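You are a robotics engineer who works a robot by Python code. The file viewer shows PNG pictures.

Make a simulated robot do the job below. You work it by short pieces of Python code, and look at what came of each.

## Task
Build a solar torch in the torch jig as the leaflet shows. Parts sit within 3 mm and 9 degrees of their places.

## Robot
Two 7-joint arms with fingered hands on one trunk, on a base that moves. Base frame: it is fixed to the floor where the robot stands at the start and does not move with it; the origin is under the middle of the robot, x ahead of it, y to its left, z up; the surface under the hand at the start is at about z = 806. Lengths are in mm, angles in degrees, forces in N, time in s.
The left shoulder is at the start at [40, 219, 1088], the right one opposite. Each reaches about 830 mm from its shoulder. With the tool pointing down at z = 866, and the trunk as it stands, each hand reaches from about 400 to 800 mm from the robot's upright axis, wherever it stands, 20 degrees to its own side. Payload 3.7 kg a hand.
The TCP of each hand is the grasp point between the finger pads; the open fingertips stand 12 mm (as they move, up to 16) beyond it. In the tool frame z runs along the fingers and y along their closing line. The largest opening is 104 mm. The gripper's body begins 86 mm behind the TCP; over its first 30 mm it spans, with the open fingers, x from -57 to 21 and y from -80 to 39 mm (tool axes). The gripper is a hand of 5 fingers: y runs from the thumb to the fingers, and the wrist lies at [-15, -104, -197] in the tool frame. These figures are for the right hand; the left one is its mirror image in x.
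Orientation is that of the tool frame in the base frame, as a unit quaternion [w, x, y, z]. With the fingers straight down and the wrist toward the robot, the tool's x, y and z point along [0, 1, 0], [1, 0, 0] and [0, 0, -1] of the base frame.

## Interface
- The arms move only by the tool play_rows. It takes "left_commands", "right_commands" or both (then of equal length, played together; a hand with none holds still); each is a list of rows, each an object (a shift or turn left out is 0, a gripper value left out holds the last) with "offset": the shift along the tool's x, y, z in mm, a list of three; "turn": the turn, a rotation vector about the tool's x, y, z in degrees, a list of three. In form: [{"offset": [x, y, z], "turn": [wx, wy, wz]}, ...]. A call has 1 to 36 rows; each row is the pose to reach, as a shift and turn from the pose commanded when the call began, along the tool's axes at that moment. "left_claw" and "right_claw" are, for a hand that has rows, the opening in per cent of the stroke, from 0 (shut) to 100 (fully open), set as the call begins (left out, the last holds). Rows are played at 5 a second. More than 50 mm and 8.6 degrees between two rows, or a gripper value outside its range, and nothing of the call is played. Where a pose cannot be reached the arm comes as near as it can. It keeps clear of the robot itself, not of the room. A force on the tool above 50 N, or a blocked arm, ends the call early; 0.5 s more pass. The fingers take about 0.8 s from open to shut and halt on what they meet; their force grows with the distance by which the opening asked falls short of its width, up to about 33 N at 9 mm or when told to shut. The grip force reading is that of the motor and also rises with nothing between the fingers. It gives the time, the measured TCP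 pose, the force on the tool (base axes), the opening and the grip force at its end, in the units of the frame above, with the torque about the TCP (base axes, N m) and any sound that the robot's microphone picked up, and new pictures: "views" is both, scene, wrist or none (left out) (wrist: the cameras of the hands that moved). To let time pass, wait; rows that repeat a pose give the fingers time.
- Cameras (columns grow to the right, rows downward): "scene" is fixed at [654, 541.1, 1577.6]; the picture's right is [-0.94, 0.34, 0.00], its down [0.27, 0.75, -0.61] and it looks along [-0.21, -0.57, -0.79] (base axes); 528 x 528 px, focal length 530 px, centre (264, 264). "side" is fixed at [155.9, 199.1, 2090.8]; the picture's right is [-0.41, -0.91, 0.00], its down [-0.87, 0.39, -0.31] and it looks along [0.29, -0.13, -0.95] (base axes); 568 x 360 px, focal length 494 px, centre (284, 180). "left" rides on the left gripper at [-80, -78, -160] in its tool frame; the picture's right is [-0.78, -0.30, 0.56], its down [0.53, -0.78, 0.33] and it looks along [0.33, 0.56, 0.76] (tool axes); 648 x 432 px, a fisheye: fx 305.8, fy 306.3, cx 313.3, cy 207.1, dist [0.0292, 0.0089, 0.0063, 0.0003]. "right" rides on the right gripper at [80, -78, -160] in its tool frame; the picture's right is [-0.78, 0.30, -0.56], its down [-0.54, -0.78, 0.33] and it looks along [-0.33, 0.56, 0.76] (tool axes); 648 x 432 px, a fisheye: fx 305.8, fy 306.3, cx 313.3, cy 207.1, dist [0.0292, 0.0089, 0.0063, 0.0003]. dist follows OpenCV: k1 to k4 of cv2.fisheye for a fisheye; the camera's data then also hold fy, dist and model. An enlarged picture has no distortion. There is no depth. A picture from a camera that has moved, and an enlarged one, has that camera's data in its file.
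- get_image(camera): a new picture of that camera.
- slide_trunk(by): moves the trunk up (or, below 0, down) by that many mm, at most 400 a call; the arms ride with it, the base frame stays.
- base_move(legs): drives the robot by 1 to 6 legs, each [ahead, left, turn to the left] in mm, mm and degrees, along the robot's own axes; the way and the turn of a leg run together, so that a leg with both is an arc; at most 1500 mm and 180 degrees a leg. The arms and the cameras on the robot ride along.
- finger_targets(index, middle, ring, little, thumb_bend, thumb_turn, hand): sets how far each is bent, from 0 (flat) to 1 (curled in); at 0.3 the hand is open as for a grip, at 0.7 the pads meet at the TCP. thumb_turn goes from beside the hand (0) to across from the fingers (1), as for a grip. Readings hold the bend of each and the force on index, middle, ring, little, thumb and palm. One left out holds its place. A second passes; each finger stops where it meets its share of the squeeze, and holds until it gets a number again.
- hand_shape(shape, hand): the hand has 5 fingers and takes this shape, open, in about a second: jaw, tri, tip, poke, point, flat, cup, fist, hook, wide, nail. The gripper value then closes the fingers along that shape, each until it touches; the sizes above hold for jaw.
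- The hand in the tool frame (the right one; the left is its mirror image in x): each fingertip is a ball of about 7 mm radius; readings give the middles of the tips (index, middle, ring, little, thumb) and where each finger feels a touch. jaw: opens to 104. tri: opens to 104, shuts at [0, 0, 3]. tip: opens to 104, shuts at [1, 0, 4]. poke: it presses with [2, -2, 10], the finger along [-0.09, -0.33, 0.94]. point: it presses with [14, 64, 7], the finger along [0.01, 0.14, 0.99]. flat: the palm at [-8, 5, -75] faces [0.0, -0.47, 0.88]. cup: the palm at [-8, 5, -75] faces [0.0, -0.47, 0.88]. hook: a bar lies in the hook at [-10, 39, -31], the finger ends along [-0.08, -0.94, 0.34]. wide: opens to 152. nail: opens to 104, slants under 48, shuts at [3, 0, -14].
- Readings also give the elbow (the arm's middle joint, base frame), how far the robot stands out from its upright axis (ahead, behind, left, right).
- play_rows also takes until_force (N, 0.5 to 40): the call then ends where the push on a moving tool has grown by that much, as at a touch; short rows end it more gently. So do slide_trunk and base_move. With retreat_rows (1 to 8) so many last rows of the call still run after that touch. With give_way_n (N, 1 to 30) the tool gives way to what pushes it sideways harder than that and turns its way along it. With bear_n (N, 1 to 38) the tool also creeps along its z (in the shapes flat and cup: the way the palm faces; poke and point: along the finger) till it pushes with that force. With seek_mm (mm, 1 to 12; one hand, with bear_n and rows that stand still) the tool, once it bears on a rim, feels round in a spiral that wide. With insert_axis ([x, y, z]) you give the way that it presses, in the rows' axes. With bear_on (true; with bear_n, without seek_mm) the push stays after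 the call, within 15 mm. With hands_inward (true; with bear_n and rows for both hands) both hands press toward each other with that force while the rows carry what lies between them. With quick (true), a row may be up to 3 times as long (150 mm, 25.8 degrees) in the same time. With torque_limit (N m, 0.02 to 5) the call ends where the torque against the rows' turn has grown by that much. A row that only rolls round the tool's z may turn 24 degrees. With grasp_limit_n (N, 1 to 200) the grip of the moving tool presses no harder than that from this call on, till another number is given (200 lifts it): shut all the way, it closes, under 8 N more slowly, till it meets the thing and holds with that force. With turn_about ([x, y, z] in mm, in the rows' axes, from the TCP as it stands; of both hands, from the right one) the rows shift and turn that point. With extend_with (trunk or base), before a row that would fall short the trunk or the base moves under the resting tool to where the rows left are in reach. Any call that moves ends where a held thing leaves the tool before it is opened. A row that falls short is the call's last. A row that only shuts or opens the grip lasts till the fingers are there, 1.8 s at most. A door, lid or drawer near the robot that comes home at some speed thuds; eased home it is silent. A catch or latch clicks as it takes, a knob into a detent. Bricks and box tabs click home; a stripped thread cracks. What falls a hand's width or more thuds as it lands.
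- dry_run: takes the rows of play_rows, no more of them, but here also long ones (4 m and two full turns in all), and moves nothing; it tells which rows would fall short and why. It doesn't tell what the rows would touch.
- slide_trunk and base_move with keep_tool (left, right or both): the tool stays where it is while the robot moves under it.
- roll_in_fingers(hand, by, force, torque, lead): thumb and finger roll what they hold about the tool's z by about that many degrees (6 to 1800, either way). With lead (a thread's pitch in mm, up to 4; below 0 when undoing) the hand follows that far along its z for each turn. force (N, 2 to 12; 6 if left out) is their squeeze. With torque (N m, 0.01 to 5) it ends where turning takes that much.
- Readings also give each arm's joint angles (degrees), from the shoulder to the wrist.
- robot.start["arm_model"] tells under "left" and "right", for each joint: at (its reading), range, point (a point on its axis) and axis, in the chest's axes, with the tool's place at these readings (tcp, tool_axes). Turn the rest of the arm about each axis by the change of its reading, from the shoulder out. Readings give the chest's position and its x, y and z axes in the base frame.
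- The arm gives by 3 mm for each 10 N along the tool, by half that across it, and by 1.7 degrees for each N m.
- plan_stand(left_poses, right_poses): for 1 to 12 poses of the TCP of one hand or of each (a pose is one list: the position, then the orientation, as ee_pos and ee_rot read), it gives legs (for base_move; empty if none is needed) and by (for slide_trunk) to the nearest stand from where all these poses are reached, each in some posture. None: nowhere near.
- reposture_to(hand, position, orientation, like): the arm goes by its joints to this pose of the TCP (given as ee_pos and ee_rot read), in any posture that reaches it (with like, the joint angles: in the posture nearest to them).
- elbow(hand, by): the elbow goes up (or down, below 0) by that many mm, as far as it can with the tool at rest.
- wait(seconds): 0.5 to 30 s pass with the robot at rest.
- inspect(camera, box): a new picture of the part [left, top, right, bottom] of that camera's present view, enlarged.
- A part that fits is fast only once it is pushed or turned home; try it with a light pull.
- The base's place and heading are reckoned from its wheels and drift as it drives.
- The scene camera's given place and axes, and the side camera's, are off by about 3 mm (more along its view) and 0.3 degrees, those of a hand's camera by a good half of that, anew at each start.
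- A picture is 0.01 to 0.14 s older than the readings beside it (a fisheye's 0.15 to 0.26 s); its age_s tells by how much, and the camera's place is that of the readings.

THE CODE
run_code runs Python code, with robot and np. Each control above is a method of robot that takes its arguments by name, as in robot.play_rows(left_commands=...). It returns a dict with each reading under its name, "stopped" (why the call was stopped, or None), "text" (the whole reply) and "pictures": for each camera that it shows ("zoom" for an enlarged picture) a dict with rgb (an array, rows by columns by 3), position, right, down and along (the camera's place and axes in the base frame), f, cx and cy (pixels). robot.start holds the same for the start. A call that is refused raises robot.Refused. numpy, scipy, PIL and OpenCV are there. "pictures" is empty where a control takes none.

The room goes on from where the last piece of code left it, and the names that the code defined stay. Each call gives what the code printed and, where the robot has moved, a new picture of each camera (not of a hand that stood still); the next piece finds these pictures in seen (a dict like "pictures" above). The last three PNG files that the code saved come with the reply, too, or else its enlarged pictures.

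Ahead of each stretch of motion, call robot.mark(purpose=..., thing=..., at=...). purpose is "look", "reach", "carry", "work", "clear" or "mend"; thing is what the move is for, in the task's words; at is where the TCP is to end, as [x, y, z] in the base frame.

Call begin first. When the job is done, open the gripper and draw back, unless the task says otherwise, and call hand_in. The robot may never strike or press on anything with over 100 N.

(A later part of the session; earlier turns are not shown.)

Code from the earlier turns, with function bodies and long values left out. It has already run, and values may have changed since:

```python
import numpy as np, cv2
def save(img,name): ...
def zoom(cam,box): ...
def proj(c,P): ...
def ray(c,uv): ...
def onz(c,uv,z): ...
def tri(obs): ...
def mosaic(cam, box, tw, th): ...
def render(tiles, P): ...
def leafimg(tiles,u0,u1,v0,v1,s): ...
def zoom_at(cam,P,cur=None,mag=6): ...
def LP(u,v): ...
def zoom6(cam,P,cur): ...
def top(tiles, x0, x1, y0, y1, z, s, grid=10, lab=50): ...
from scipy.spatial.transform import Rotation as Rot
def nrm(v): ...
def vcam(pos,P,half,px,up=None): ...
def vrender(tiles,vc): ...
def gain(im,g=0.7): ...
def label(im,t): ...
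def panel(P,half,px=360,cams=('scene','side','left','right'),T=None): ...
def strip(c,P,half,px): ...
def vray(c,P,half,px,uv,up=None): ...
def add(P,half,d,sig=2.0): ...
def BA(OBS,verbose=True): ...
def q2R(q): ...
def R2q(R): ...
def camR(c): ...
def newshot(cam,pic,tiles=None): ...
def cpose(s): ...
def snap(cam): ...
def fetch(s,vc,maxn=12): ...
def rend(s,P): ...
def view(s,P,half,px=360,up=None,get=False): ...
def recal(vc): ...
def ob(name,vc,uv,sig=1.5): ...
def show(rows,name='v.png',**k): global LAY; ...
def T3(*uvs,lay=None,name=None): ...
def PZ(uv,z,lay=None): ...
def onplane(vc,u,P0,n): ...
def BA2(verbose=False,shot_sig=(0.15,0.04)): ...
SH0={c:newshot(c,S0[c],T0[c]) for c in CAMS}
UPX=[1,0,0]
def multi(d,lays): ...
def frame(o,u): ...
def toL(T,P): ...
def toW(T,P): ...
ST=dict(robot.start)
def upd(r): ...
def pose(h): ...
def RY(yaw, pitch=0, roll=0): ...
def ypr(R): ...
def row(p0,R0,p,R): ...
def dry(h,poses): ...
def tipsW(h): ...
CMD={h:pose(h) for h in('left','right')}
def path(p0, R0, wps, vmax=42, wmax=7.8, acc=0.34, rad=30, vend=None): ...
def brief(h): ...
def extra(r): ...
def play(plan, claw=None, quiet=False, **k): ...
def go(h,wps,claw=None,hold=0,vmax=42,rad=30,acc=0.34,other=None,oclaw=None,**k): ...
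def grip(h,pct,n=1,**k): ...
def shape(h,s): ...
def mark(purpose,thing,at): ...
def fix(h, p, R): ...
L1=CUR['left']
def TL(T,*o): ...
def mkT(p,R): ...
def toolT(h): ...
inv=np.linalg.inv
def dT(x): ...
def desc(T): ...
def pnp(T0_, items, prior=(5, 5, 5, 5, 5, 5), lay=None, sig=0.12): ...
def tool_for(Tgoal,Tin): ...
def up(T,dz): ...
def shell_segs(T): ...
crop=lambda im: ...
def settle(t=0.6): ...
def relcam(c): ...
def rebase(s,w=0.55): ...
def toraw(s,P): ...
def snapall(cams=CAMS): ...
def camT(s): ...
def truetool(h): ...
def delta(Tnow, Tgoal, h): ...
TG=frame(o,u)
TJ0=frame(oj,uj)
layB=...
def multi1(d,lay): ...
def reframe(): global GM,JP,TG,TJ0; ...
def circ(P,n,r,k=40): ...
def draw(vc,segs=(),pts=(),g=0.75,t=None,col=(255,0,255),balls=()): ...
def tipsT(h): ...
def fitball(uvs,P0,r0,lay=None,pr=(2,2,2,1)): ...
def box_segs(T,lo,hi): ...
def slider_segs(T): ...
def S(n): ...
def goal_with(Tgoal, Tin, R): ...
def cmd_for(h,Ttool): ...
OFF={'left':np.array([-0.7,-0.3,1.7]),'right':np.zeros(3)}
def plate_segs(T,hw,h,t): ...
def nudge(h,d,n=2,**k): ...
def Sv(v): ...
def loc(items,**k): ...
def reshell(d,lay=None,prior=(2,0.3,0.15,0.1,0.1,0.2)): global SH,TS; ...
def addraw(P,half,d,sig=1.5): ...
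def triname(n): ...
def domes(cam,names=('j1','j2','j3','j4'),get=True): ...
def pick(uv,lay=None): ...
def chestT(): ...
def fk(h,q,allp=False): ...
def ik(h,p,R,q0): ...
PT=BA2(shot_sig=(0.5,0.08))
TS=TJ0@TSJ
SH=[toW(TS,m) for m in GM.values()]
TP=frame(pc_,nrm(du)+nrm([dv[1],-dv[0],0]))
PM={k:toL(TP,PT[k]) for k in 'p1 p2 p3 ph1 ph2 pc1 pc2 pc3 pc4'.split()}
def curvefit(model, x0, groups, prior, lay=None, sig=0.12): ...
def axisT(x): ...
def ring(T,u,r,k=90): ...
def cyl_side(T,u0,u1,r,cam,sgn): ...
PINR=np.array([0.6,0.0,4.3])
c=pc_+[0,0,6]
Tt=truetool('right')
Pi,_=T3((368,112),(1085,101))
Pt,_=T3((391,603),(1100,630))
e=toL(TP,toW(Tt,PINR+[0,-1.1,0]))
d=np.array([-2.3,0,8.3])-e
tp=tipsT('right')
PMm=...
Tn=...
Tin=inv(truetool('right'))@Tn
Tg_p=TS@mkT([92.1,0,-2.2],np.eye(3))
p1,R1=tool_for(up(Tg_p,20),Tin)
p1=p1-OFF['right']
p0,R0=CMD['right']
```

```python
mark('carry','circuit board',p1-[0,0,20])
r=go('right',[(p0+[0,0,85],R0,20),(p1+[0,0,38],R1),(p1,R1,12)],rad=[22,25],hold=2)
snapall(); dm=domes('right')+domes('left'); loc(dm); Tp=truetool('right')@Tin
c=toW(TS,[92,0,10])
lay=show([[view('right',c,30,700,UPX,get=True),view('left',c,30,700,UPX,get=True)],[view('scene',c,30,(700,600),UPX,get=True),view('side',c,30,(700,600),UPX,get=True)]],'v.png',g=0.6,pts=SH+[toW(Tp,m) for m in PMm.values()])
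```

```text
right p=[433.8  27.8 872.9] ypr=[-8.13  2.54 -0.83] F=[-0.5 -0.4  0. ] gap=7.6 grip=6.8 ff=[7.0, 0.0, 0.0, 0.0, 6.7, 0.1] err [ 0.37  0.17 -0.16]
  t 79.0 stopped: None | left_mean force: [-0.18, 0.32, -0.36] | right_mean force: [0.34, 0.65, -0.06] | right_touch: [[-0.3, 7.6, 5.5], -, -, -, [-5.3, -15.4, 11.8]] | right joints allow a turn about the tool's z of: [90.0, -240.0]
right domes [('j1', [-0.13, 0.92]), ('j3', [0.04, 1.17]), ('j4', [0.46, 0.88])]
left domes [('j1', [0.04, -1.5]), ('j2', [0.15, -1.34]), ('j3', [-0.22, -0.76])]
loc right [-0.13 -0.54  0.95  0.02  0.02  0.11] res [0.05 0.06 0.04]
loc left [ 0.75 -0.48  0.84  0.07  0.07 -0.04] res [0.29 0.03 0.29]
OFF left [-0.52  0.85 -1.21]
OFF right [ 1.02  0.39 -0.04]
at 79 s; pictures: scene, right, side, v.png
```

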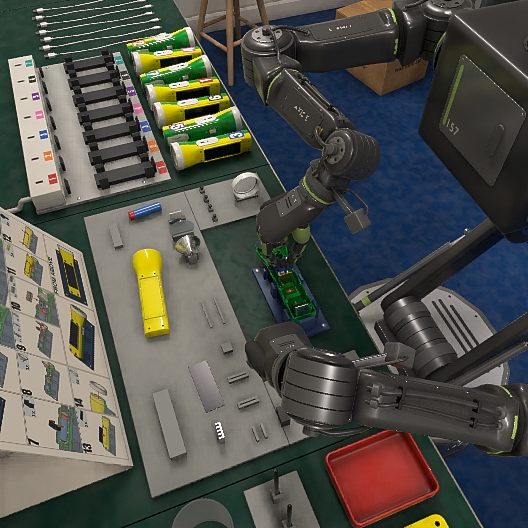

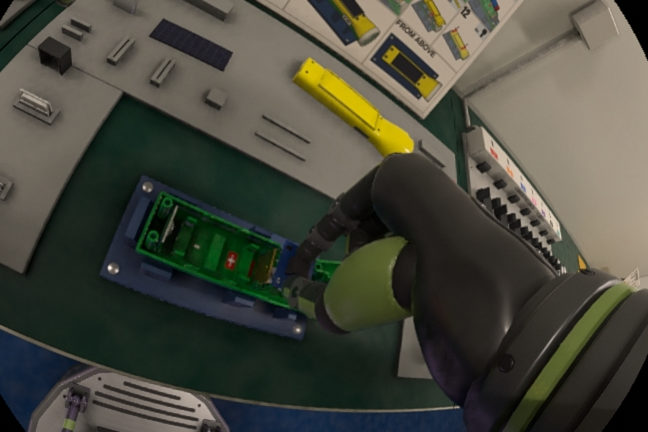

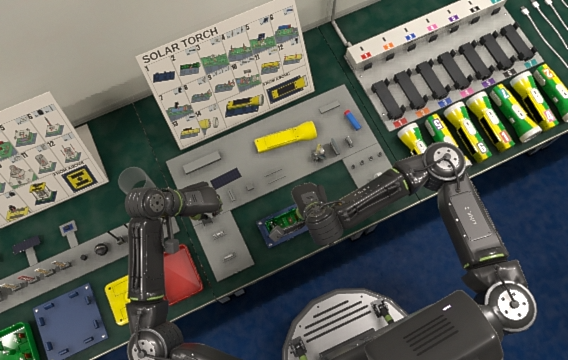

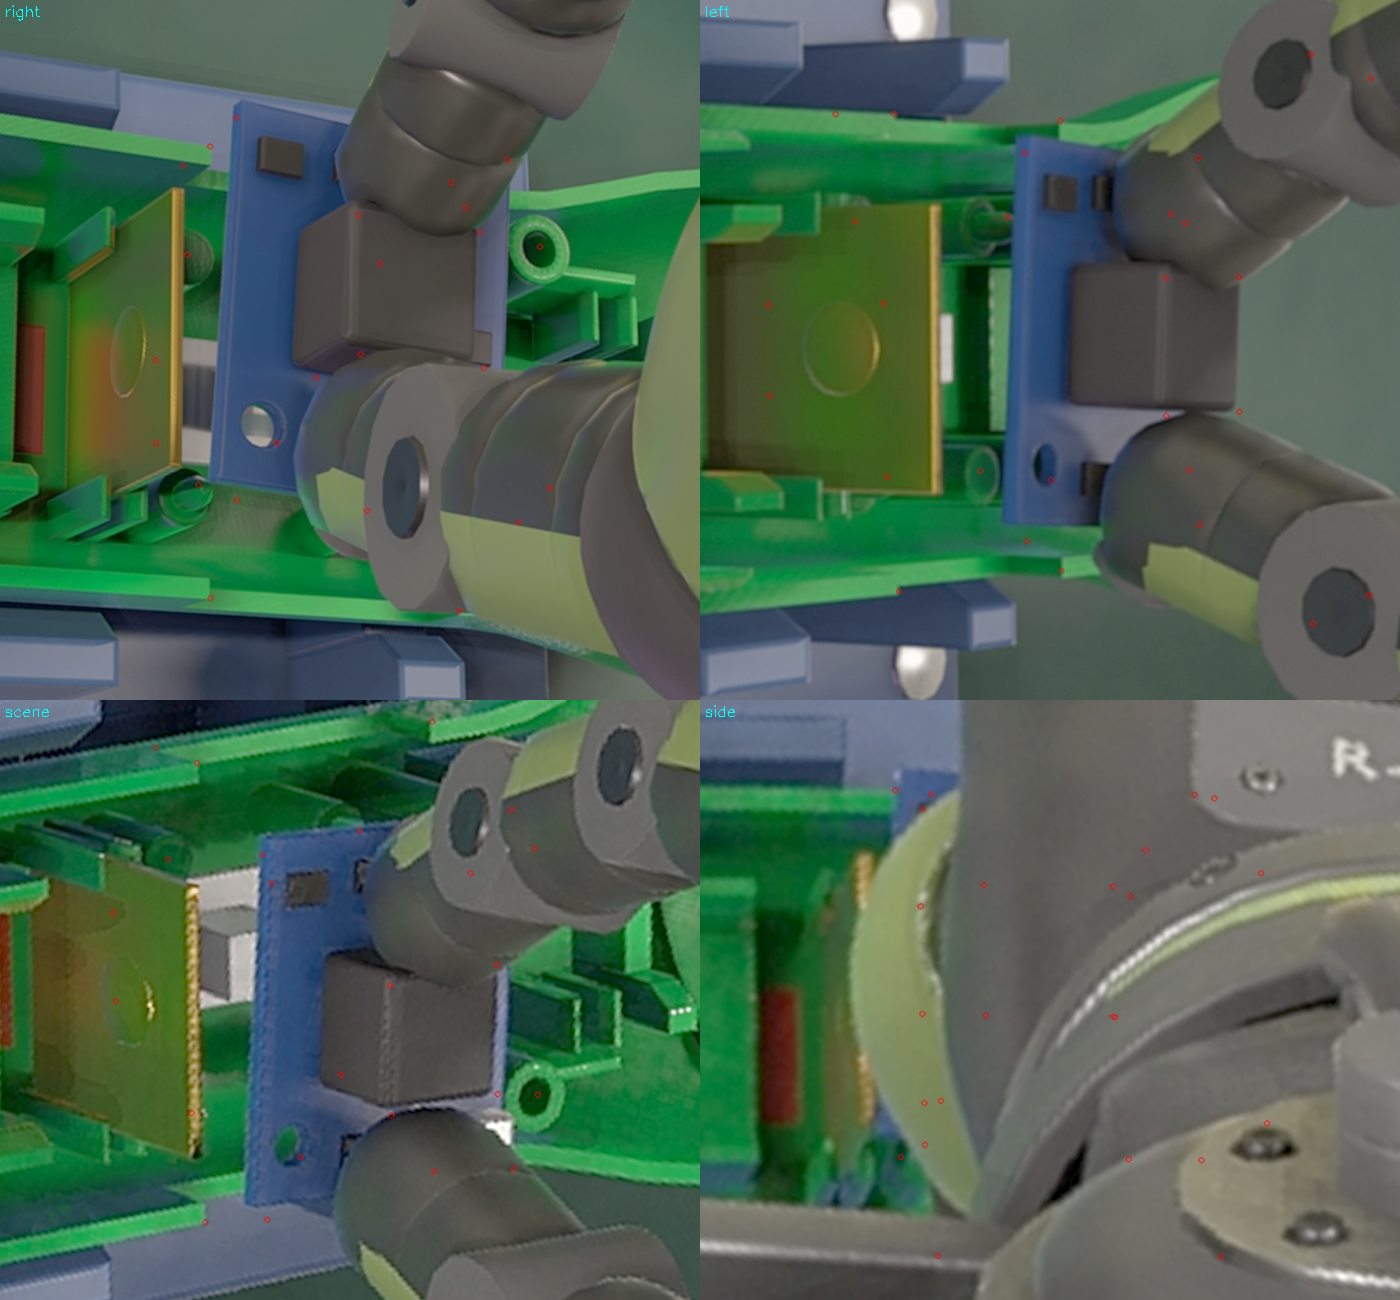

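```python
Tn=pnp(Tp,[(PMm[k],uv) for k,l in dict(p1=[(241,101),(1029,138),(270,834)],p3=[(221,480),(1019,524),(257,1205)],ph2=[(263,424),(1045,466),(289,1143)],pc1=[(356,202),(1166,266)],pc4=[(350,341),(1161,404),(390,1100)],pc3=[(1235,408),(492,1085)]).items() for uv in l],prior=(3,3,3,6,6,8))
print(desc(inv(Tg_p)@Tn)); Tin=inv(truetool('right'))@Tn
Tg_p=TS@mkT([92.15,0,-2.2],np.eye(3))
pa,Ra=delta(Tn,up(Tg_p,15.5),'right'); pb,Rb=delta(Tn,up(Tg_p,5),'right'); print(pa-CMD['right'][0],ypr(Ra))
r=go('right',[(pa,Ra,3),(pb,Rb,4)],rad=1.5,hold=2,until_force=2.5)
snapall(['right','left','scene']); dm=domes('right')+domes('left'); loc(dm); Tp=truetool('right')@Tin
c=toW(TS,[90,0,2]); PINS=[toW(TS,(82.8,-11,-0.4)),toW(TS,(100.7,11,-0.4))]
lay=show([[view('right',c,26,(460,560),UPX,get=True),view('left',c,20,(460,560),UPX,get=True),view('scene',c,20,(460,560),UPX,get=True)]],'v.png',g=0.55,pts=PINS+[toW(Tp,m) for m in PMm.values()])
```

```text
pnp d [-0.41  0.78 -0.12  0.08  0.76 -3.21] sd [0.09 0.08 0.14 0.37 0.67 0.34] res [0.11 0.24 0.33 0.1  0.08 0.18 0.23 0.14 0.16 0.22 0.15 0.29 0.17 0.48 0.23 0.34]
p=[-1.71  1.3  19.64] rot=[ 0.25  0.5  -3.03]
[-1.2  -1.63 -4.16] [-5.42  2.94 -1.06]
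right p=[432.5  27.7 858.5] ypr=[-5.54  2.79 -1.03] F=[-0.4  0.6  0.5] gap=7.6 grip=7.3 ff=[7.0, 0.0, 0.1, 0.0, 6.7, 0.1] err [0.27 1.7  0.09]
  t 80.7 stopped: None | left_mean force: [0.05, -0.31, -0.03] | right_mean force: [0.15, 0.33, -0.27] | right_touch: [[1.1, 6.6, 5.2], -, -, -, [-3.9, -15.1, 10.7]] | right joints allow a turn about the tool's z of: [110.0, -240.0]
right domes [('j1', [-0.93, 1.65]), ('j3', [-0.75, 1.81]), ('j4', [-0.55, 1.53])]
left domes [('j1', [-0.84, -1.25]), ('j3', [-1.07, -0.78])]
loc right [ 0.66 -0.82  1.14  0.03  0.1   0.08] res [0.07 0.05 0.01]
loc left [ 0.32 -0.97  0.55  0.07  0.03 -0.08] res [0.19 0.17]
OFF left [-0.43  0.39 -1.07]
OFF right [ 1.82  0.48 -0.04]
at 81 s; pictures: scene, right, side, v.png
```

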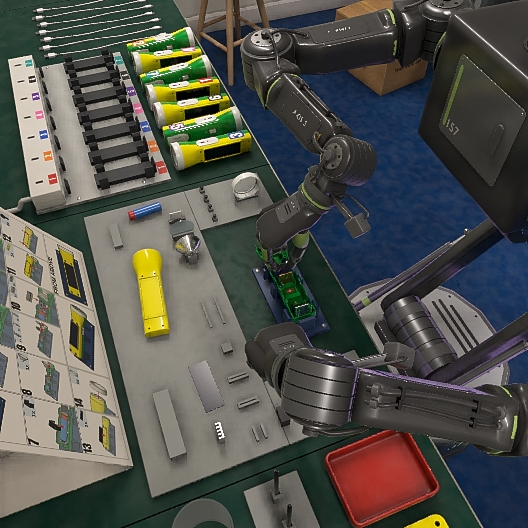

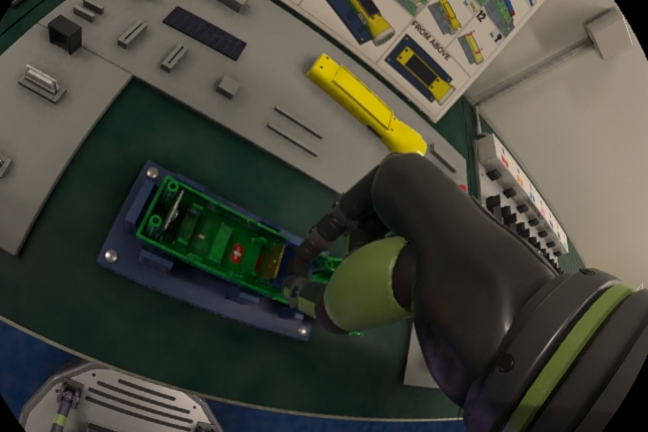

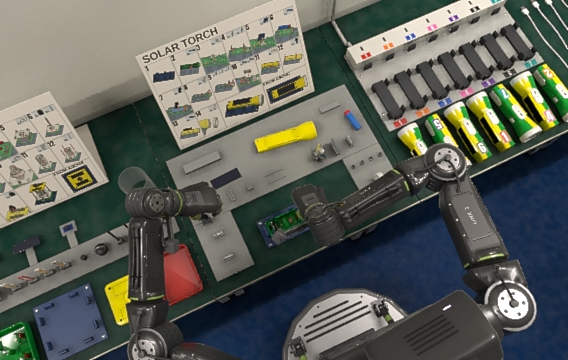

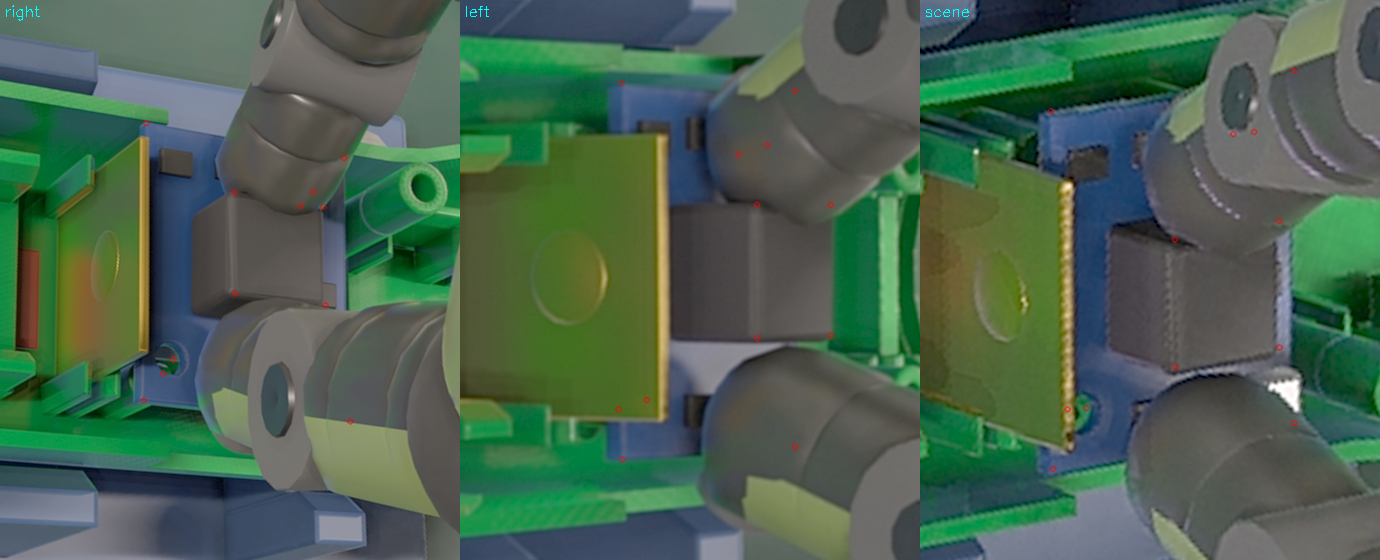

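```python
Tn=pnp(Tp,[(PMm[k],uv) for k,l in dict(p1=[(146,122),(621,85),(1048,113)],p3=[(141,401),(622,459),(1050,474)],ph2=[(169,358),(1084,411)],pc1=[(757,203)],pc4=[(236,292),(757,340),(1176,370)],pc3=[(832,337)]).items() for uv in l],prior=(1,1,1,1,1,1))
print(desc(inv(Tg_p)@Tn)); Tin=inv(truetool('right'))@Tn
pb,Rb=delta(Tn,Tg_p,'right'); p0,R0=CMD['right']; pa=np.r_[pb[:2],p0[2]-0.3]; print(pb-p0)
mark('work','circuit board',pb)
rows=[(pa,Rb)]+path(pa,Rb,[(pb+[0,0,-1.3],Rb,1.3)])
r=play({'right':rows+rows[-1:]},until_force=3.5)
snapall(['right','left','scene']); dm=domes('right')+domes('left'); loc(dm)
lay=show([[view('right',c,26,(460,560),UPX,get=True),view('left',c,20,(460,560),UPX,get=True),view('scene',c,20,(460,560),UPX,get=True)]],'v.png',g=0.55,pts=PINS+[toW(Tg_p,m) for m in PMm.values()])
```

```text
pnp d [-0.44 -0.17  0.26 -0.48  0.54 -0.47] sd [0.09 0.07 0.14 0.35 0.61 0.31] res [0.18 0.12 0.14 0.12 0.16 0.19 0.21 0.03 0.18 0.29 0.14 0.19 0.12]
p=[-0.58  0.66  5.25] rot=[-0.44  0.83 -0.87]
[-0.73 -0.4  -5.25]
right p=[431.4  26.7 857.4] ypr=[-4.58  2.61 -1.65] F=[0.9 0.1 1.2] gap=9.8 grip=7.1 ff=[8.5, 0.0, 0.1, 0.0, 6.9, 0.0] err [-0.09  1.1   5.55]
  t 82.1 stopped: stopped in row 5 (right hand): the force on the tool changed by as much as was asked; the commanded pose now lies on the row's line, as far along as the tool got | right_touch: [[1.0, 4.5, 5.3], -, -, -, [-5.8, -15.4, 9.9]] | right joints allow a turn about the tool's z of: [110.0, -240.0] | stopped in row 5 (right hand): the force on the tool changed by as much as was asked; the commanded pose now lies on the row's line, as far along as the tool got
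right domes [('j1', [-0.79, 1.93]), ('j3', [-0.67, 2.06]), ('j4', [-0.62, 1.85])]
left domes [('j1', [-0.55, -0.99]), ('j3', [-0.81, -0.53])]
loc right [ 0.78 -1.07  1.06  0.05  0.1   0.06] res [0.05 0.05 0.01]
loc left [ 0.3  -0.72  0.59  0.05  0.03 -0.08] res [0.19 0.17]
OFF left [-0.18  0.5  -1.18]
OFF right [ 1.37 -1.34 -0.3 ]
at 82 s; pictures: scene, side, v.png
```

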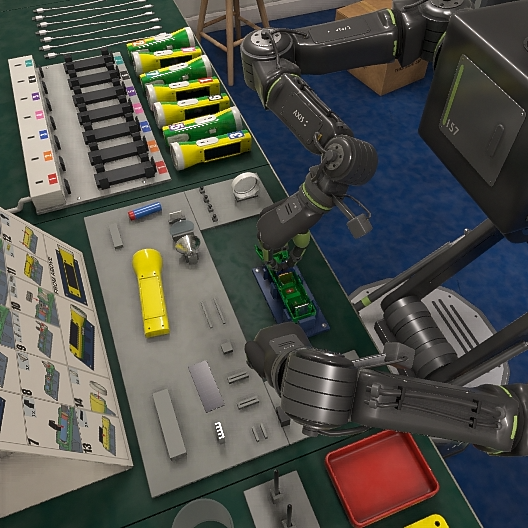

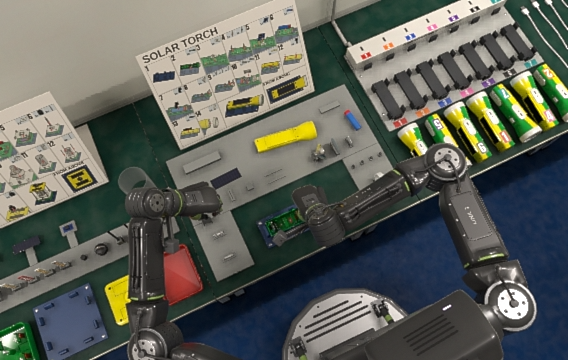

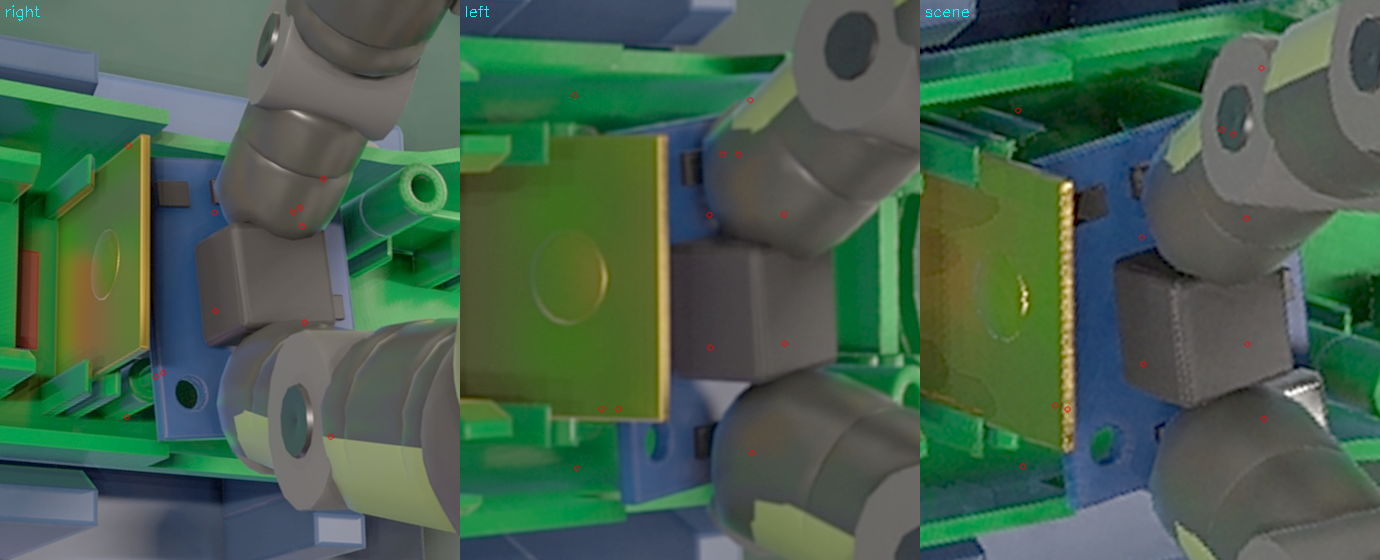

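```python
print(ST['right_fingertips'])
lay=show([[view('right',c,24,700,UPX),view('scene',c,24,700,UPX)],[view('left',c,24,700,UPX)]],'v.png',g=0.55,pts=PINS)
sL=layB[0][2]['shot']; sR=layB[1][2]['shot']
TSb=TJ0@mkT([2.1,0.68,16.85],Rot.from_rotvec([0.18,-0.04,-0.38],degrees=True).as_matrix())
vs=[]
for P in((82.8,-11,-2),(100.7,11,-2)):
    vs.append([view(sL,toW(TSb,P),5,230,UPX),view(sR,toW(TSb,P),5,230,UPX),view(L1,toW(TG,P),5,230,UPX),view(SH0['left'],toW(TG,P),5,230,UPX),view(SH0['right'],toW(TG,P),5,230,UPX),view(SH0['scene'],toW(TG,P),5,230,UPX)])
sg=[]
for T in(TSb,TG):
    for P in((82.8,-11),(100.7,11)):
        sg+=[circ(toW(T,(*P,-3.8)),[0,0,1],2.7),toW(T,[(*P,-3.8),(*P,-0.4)])]
show(vs,'v2.png',g=0.55,segs=sg); LAY=lay
```

```text
[[1.6, 9.9, 2.3], [-7.7, -2.0, -58.8], [-25.3, -3.6, -65.0], [-37.1, -5.0, -70.3], [-0.8, -13.4, 2.8]]
at 82 s; pictures: v.png, v2.png
```

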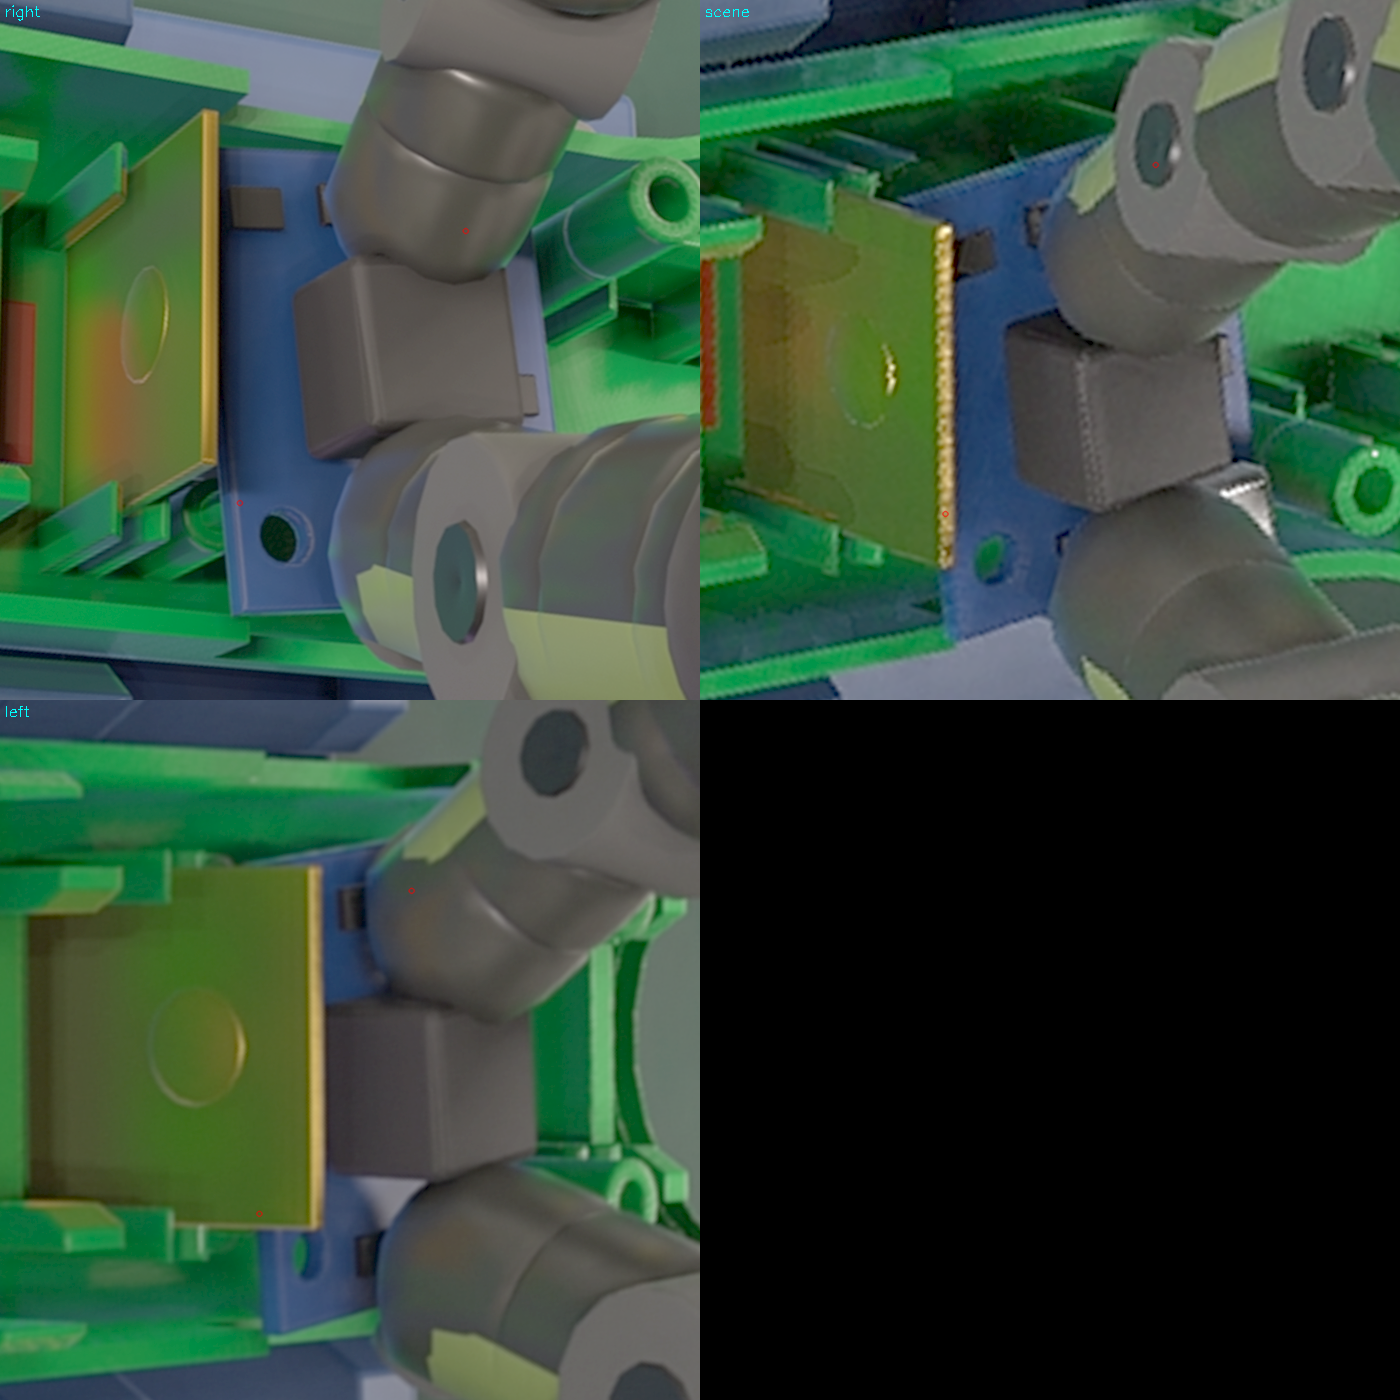

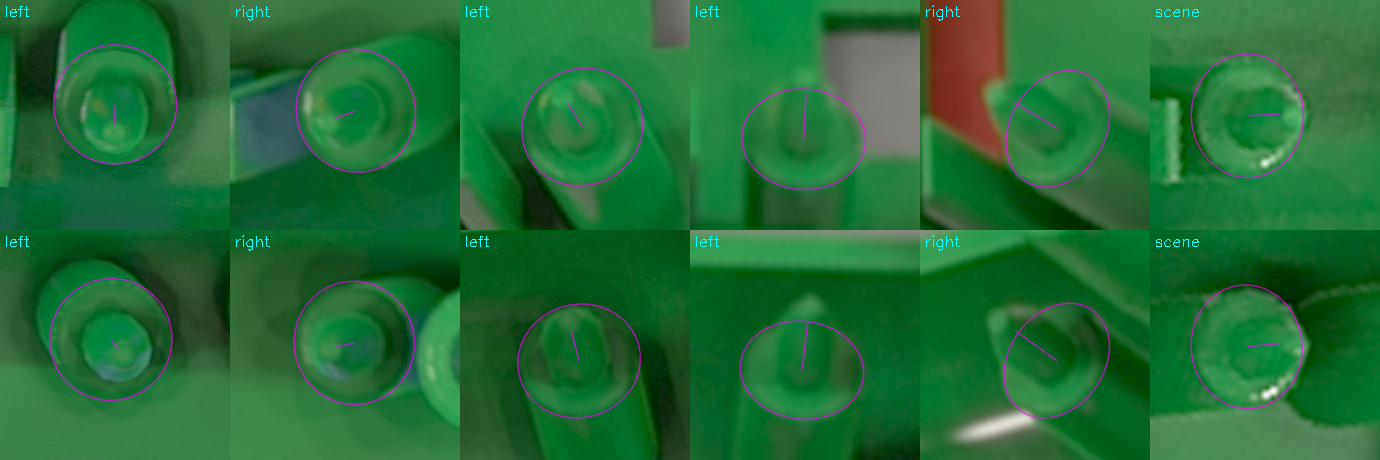

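```python
Tp=truetool('right')@Tin
Tn=pnp(Tp,[(PMm[k],uv) for k,l in dict(p3=[(240,612),(955,640),(278,1333)],ph2=[(288,536),(997,558),(308,1253)],pc1=[(357,257),(433,1004)],pc4=[(380,428),(1100,508),(440,1175)],pc3=[(1230,465),(535,1155)]).items() for uv in l],prior=(4,4,3,8,8,12))
print(desc(inv(Tg_p)@Tn)); Tin=inv(truetool('right'))@Tn
pb,Rb=delta(Tn,up(Tg_p,6.8),'right'); p0,R0=CMD['right']; print(pb-p0,ypr(Rb))
mark('mend','circuit board',pb)
r=go('right',[(p0+[0,0,2.2],R0,1.5),(pb,Rb,1.5)],rad=0.7,hold=3,acc=0.12)
print(ST['right_fingertips'])
snapall(['right','left','scene']); dm=domes('right')+domes('left'); loc(dm); Tp=truetool('right')@Tin
PINS=[toW(TS,(82.8,-11,1.0)),toW(TS,(100.7,11,1.0))]; c=toW(TS,[90,0,6])
lay=show([[view('right',c,26,(460,560),UPX,get=True),view('left',c,20,(460,560),UPX,get=True),view('scene',c,20,(460,560),UPX,get=True)]],'v.png',g=0.55,pts=PINS+[toW(Tp,m) for m in PMm.values()])
```

```text
pnp d [ 0.31 -1.31  0.63  0.9  -1.04  5.36] sd [0.16 0.1  0.16 0.54 0.67 0.51] res [0.16 0.23 0.19 0.31 0.38 0.12 0.26 0.26 0.22 0.32 0.15 0.04 0.15]
p=[ 0.99 -1.91  4.62] rot=[ 0.62 -0.89  5.51]
[2.12 0.61 2.17] [-10.04   3.35  -0.83]
right p=[433.3  26.2 859.2] ypr=[-9.85  3.22 -1.33] F=[ 0.5 -0.6  0. ] gap=7.3 grip=7.0 ff=[7.7, 0.0, 0.0, 0.0, 7.1, 0.0] err [-0.22 -1.11 -0.37]
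  t 84.2 stopped: None | left_mean force: [-0.13, 0.12, 0.07] | right_mean force: [-0.44, -0.28, 0.06] | right_touch: [[1.2, 6.6, 3.8], -, -, -, [-3.9, -15.9, 11.3]] | right joints allow a turn about the tool's z of: [90.0, -240.0]
[[1.4, 11.2, 4.7], [-7.7, -2.0, -58.8], [-25.3, -3.6, -65.0], [-37.1, -5.0, -70.3], [0.6, -13.5, 4.2]]
right domes [('j1', [-0.19, 1.04]), ('j3', [-0.13, 1.16]), ('j4', [0.14, 0.94])]
left domes [('j1', [-0.91, -1.24]), ('j3', [-1.14, -0.74])]
loc right [ 0.1  -0.6   0.71  0.03  0.03  0.09] res [0.03 0.03 0.04]
loc left [ 0.3  -1.01  0.61  0.07  0.03 -0.08] res [0.19 0.18]
OFF left [-0.42  0.41 -1.08]
OFF right [ 0.64 -1.69  0.18]
at 84 s; pictures: scene, right, side, v.png
```

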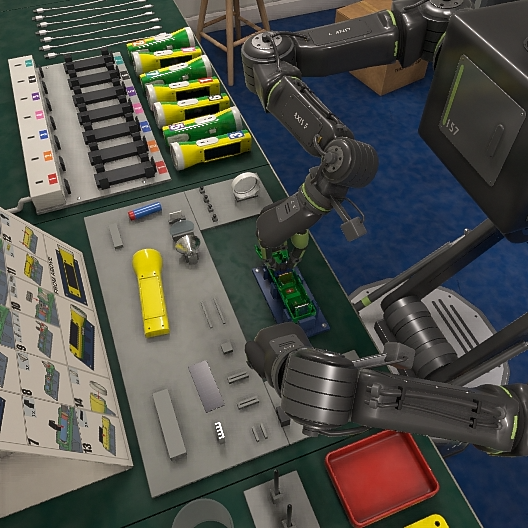

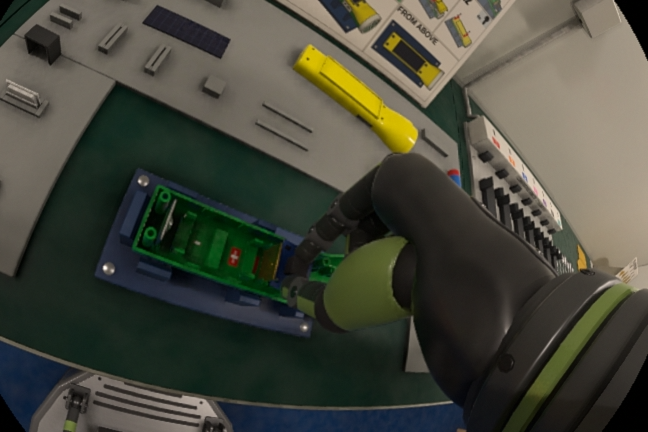

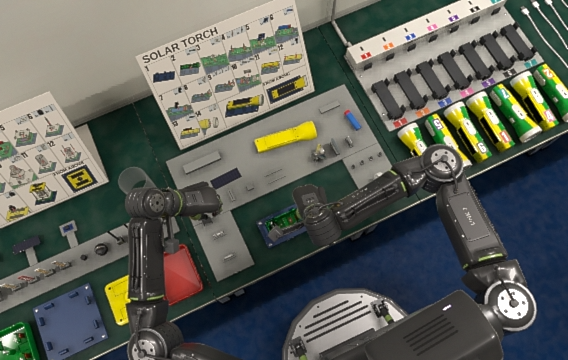

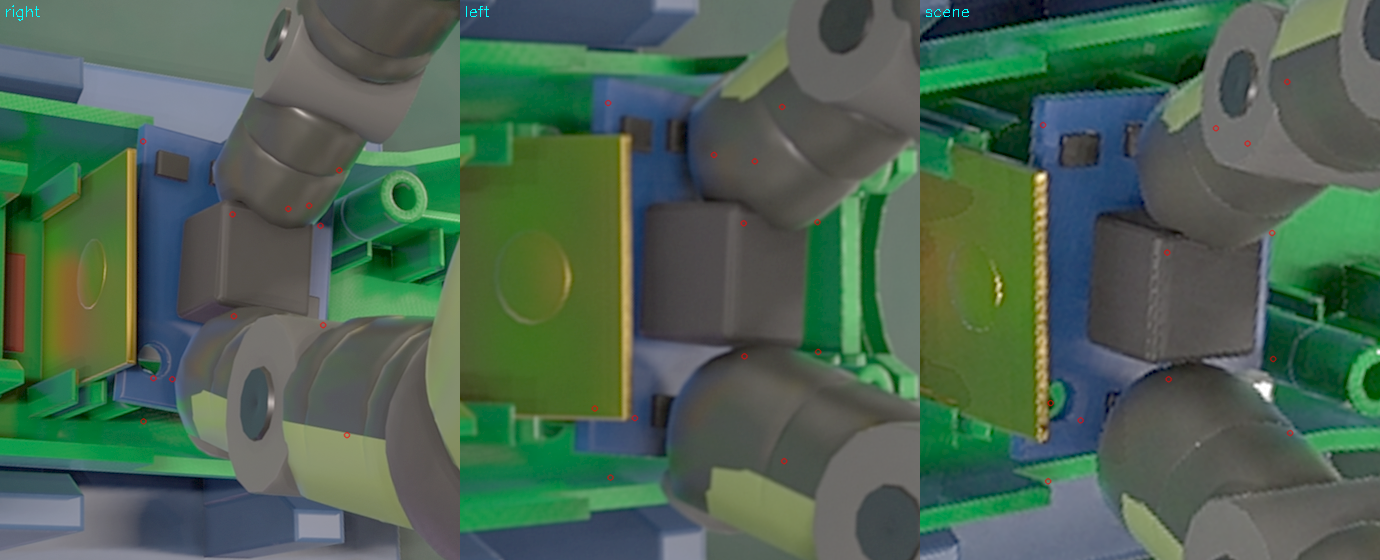

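```python
Tn=pnp(Tp,[(PMm[k],uv) for k,l in dict(p1=[(144,124),(607,80),(1040,97)],p3=[(121,402),(588,454),(1019,459)],ph2=[(153,361),(1057,400)],pc1=[(225,201),(734,205),(1163,233)],pc4=[(218,302),(729,342),(1156,361)],pc3=[(309,316),(803,343),(1256,350)]).items() for uv in l],prior=(4,4,3,8,8,12))
print(desc(inv(Tg_p)@Tn)); Tin=inv(truetool('right'))@Tn
pb,Rb=delta(Tn,up(Tg_p,5.8),'right'); p0,R0=CMD['right']; print(pb-p0,ypr(Rb))
r=go('right',[(pb,Rb,1.2)],hold=3,acc=0.12)
snapall(['right','left','scene']); dm=domes('right')+domes('left'); loc(dm); Tp=truetool('right')@Tin
c=toW(TS,[90,0,6]); ch=toW(TS,[82.8,-11,2])
lay=show([[view('right',c,26,(460,560),UPX,get=True),view('left',c,20,(460,560),UPX,get=True),view('scene',c,20,(460,560),UPX,get=True)],[view('right',ch,6,300,UPX),view('scene',ch,6,300,UPX)]],'v.png',g=0.55,pts=PINS+[toW(up(Tg_p,5.8),m) for m in PMm.values()])
```

```text
pnp d [-1.09  1.23 -0.64  0.73  0.6  -4.3 ] sd [0.09 0.07 0.13 0.36 0.6  0.31] res [0.09 0.2  0.31 0.19 0.13 0.25 0.14 0.1  0.08 0.09 0.41 0.16 0.38 0.45 0.26 0.12 0.14]
p=[-0.67  0.55  6.63] rot=[ 0.82  0.22 -4.14]
[-0.3  -0.53 -0.85] [-5.93  4.12 -1.19]
right p=[433.8  26.5 858.8] ypr=[-6.05  3.81 -1.5 ] F=[ 0.8 -0.1 -0.5] gap=7.3 grip=7.3 ff=[7.7, 0.0, 0.1, 0.1, 6.9, 0.1] err [ 0.59 -0.28  0.08]
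  t 85.9 stopped: None | left_mean force: [-0.11, 0.3, -0.14] | right_mean force: [0.38, 0.22, -0.15] | right_touch: [[1.2, 7.7, 5.0], -, -, -, [-4.8, -14.8, 10.5]] | right joints allow a turn about the tool's z of: [110.0, -230.0]
right domes [('j1', [0.2, 0.37]), ('j3', [0.18, 0.41]), ('j4', [0.24, 0.44])]
left domes [('j1', [-0.89, -1.17]), ('j3', [-1.12, -0.69])]
loc right [-0.07 -0.29  0.17  0.03 -0.01  0.01] res [0.01 0.01 0.01]
loc left [ 0.27 -0.97  0.6   0.07  0.03 -0.08] res [0.19 0.17]
OFF left [-0.41  0.45 -1.07]
OFF right [ 1.49 -0.71  0.49]
at 86 s; pictures: scene, right, side, v.png
```

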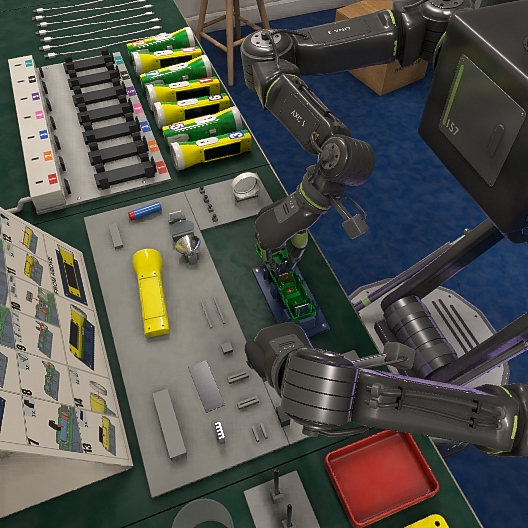

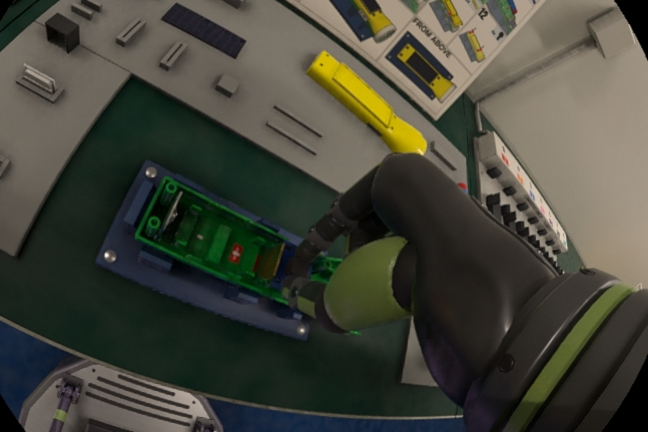

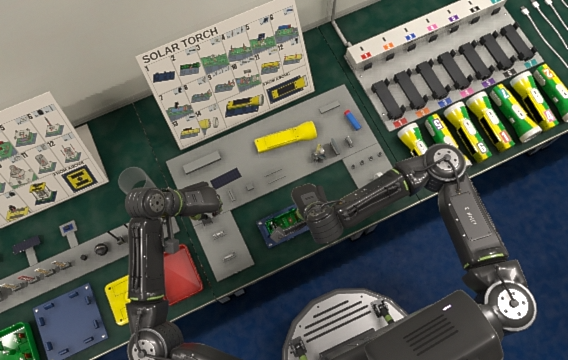

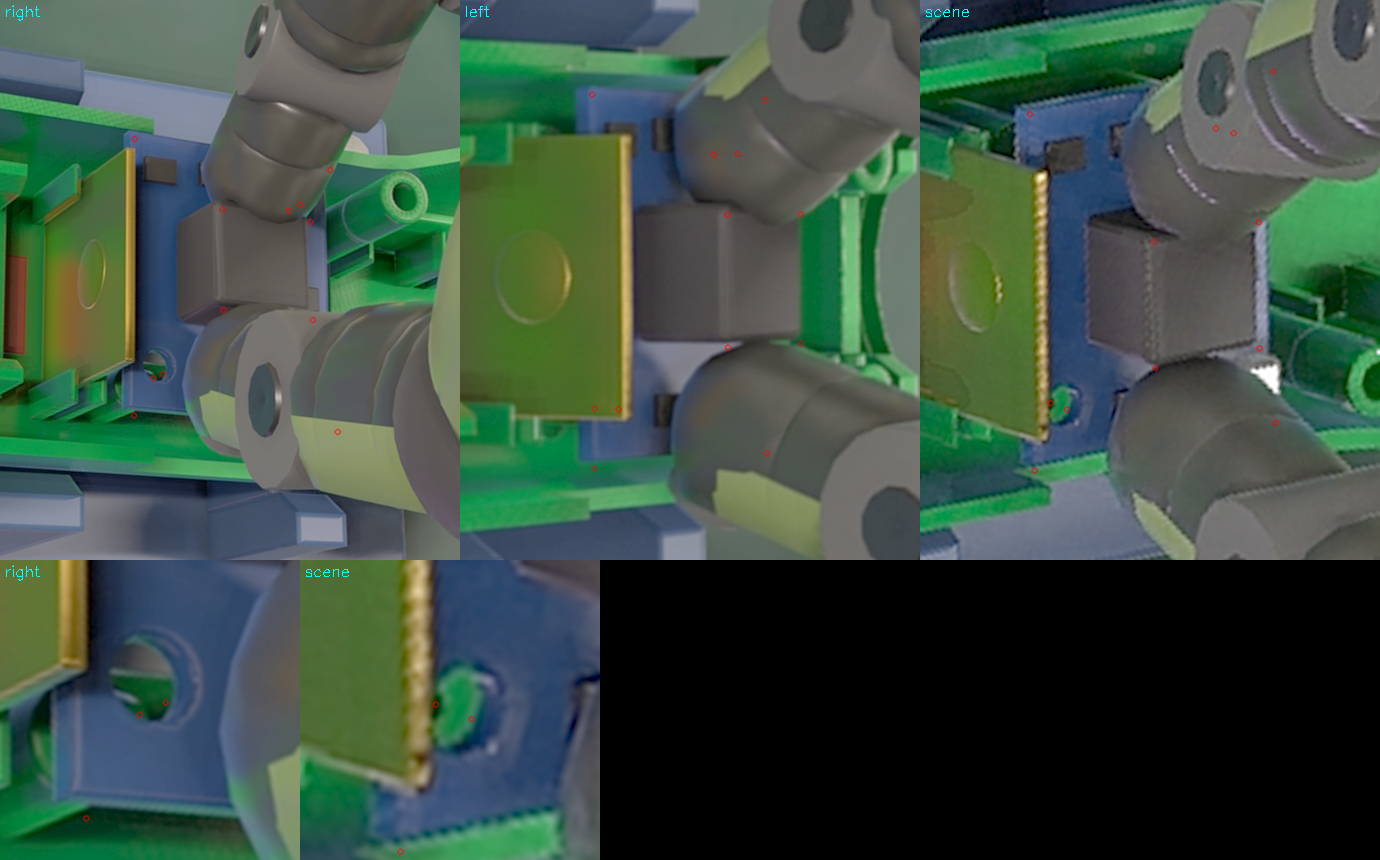

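```python
Tn=pnp(Tp,[(PMm[k],uv) for k,l in dict(p1=[(131,131),(588,88),(1025,104)],p3=[(129,409),(590,460),(1029,462)],ph2=[(158,365),(1064,404)],pc1=[(219,202),(727,206)],pc4=[(219,301),(727,341),(1152,362)],pc3=[(1256,342)]).items() for uv in l],prior=(1,1,1,1,1,1))
e=(inv(Tg_p)@Tn)[:3,3]; print(desc(inv(Tg_p)@Tn)); Tin=inv(truetool('right'))@Tn
nudge('right',Sv([-e[0],-e[1],5.5-e[2]]),n=1); play({'right':[CMD['right']]},quiet=True) if 0 else None
snapall(['right','left','scene']); dm=domes('right')+domes('left'); loc(dm); Tp=truetool('right')@Tin; print(desc(inv(Tg_p)@Tp))
lay=show([[view('right',c,26,(460,560),UPX,get=True),view('left',c,20,(460,560),UPX,get=True),view('scene',c,20,(460,560),UPX,get=True)]],'v.png',g=0.55,pts=[toW(up(Tg_p,5.5),m) for m in PMm.values()])
```

```text
pnp d [ 0.39 -0.16 -0.09 -0.15 -0.16 -0.01] sd [0.08 0.07 0.14 0.36 0.56 0.29] res [0.06 0.3  0.26 0.14 0.14 0.17 0.18 0.17 0.07 0.13 0.13 0.2  0.1  0.07]
p=[-0.6   0.75  6.02] rot=[ 0.   -0.05 -0.18]
right p=[433.2  25.6 860.1] ypr=[-6.05  3.81 -1.5 ] F=[-0.5  0.2 -0.4] gap=7.3 grip=6.8 ff=[7.7, 0.0, 0.1, 0.0, 6.8, 0.1] err [ 0.73 -0.56  1.9 ]
  t 86.4 stopped: None | right_touch: [[1.0, 6.9, 4.9], -, -, -, [-4.3, -15.3, 11.3]] | right joints allow a turn about the tool's z of: [110.0, -240.0]
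right domes [('j1', [-0.0, 0.85]), ('j3', [-0.02, 1.2]), ('j4', [0.58, 1.27])]
left domes [('j1', [-0.73, -1.14]), ('j3', [-0.97, -0.67])]
loc right [-0.2  -0.62  1.19  0.07 -0.    0.02] res [0.03 0.03 0.04]
loc left [ 0.3  -0.87  0.57  0.07  0.03 -0.08] res [0.19 0.17]
OFF left [-0.39  0.48 -1.07]
OFF right [ 1.56 -0.72  1.14]
p=[-0.    0.07  6.15] rot=[-0.01  0.   -0.18]
at 86 s; pictures: scene, side, v.png
```

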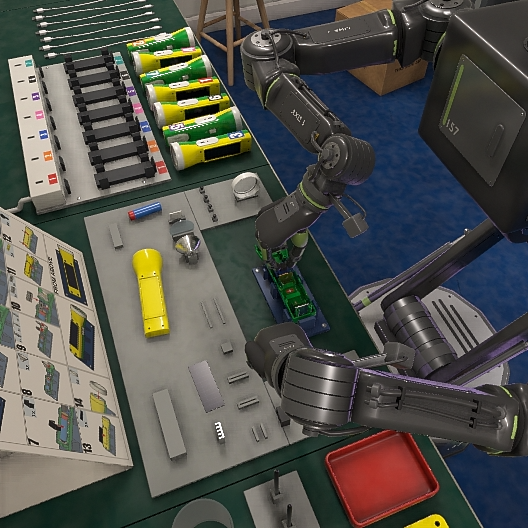

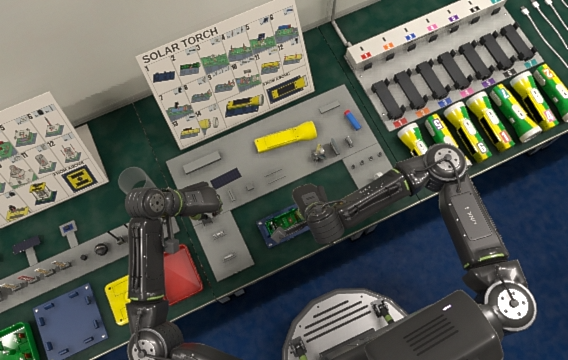

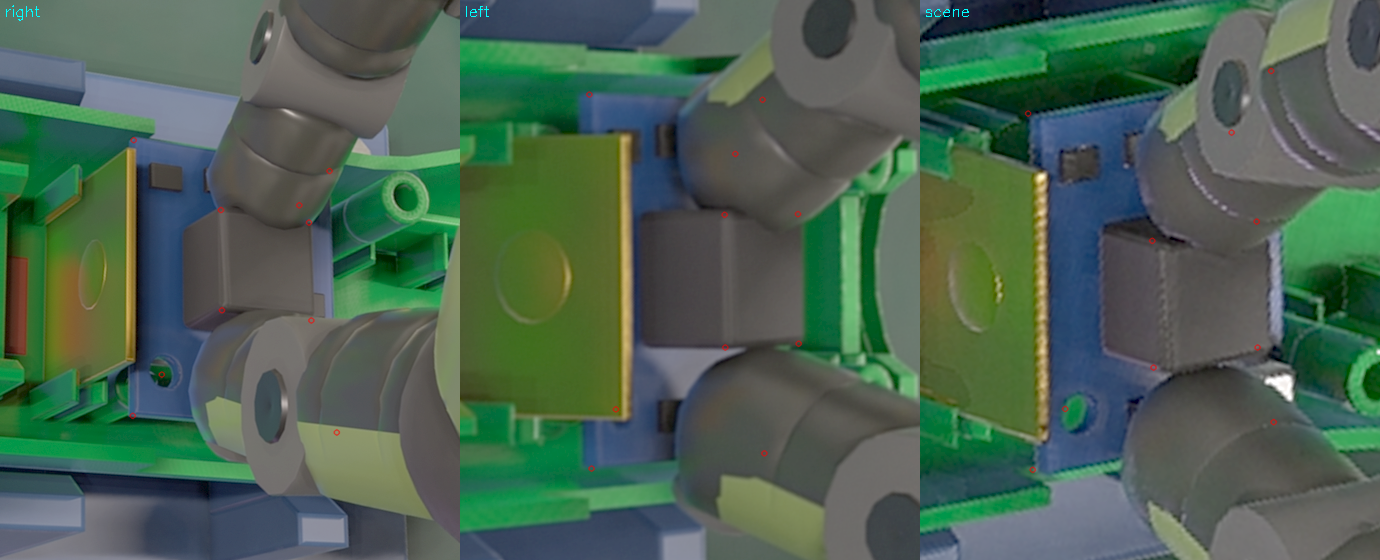

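```python
settle(0.5)
snapall(['right','left','scene']); dm=domes('right')+domes('left'); loc(dm); Tp=truetool('right')@Tin; print(desc(inv(Tg_p)@Tp))
lay=show([[view('right',c,26,(460,560),UPX,get=True),view('left',c,20,(460,560),UPX,get=True),view('scene',c,20,(460,560),UPX,get=True)]],'v.png',g=0.55,pts=[toW(up(Tg_p,5.5),m) for m in PMm.values()])
```

```text
right domes [('j1', [-1.07, 0.57]), ('j3', [-1.04, 0.83]), ('j4', [-0.28, 0.91])]
left domes [('j1', [-0.86, -1.25]), ('j3', [-1.09, -0.75])]
loc right [ 0.29 -0.03  1.51  0.03  0.04 -0.01] res [0.05 0.03 0.05]
loc left [ 0.31 -0.99  0.59  0.07  0.03 -0.08] res [0.19 0.17]
OFF left [-0.42  0.46 -1.09]
OFF right [ 1.31 -1.67  0.88]
p=[ 0.96 -0.21  5.89] rot=[-0.05 -0.06 -0.19]
at 87 s; pictures: scene, side, v.png
```

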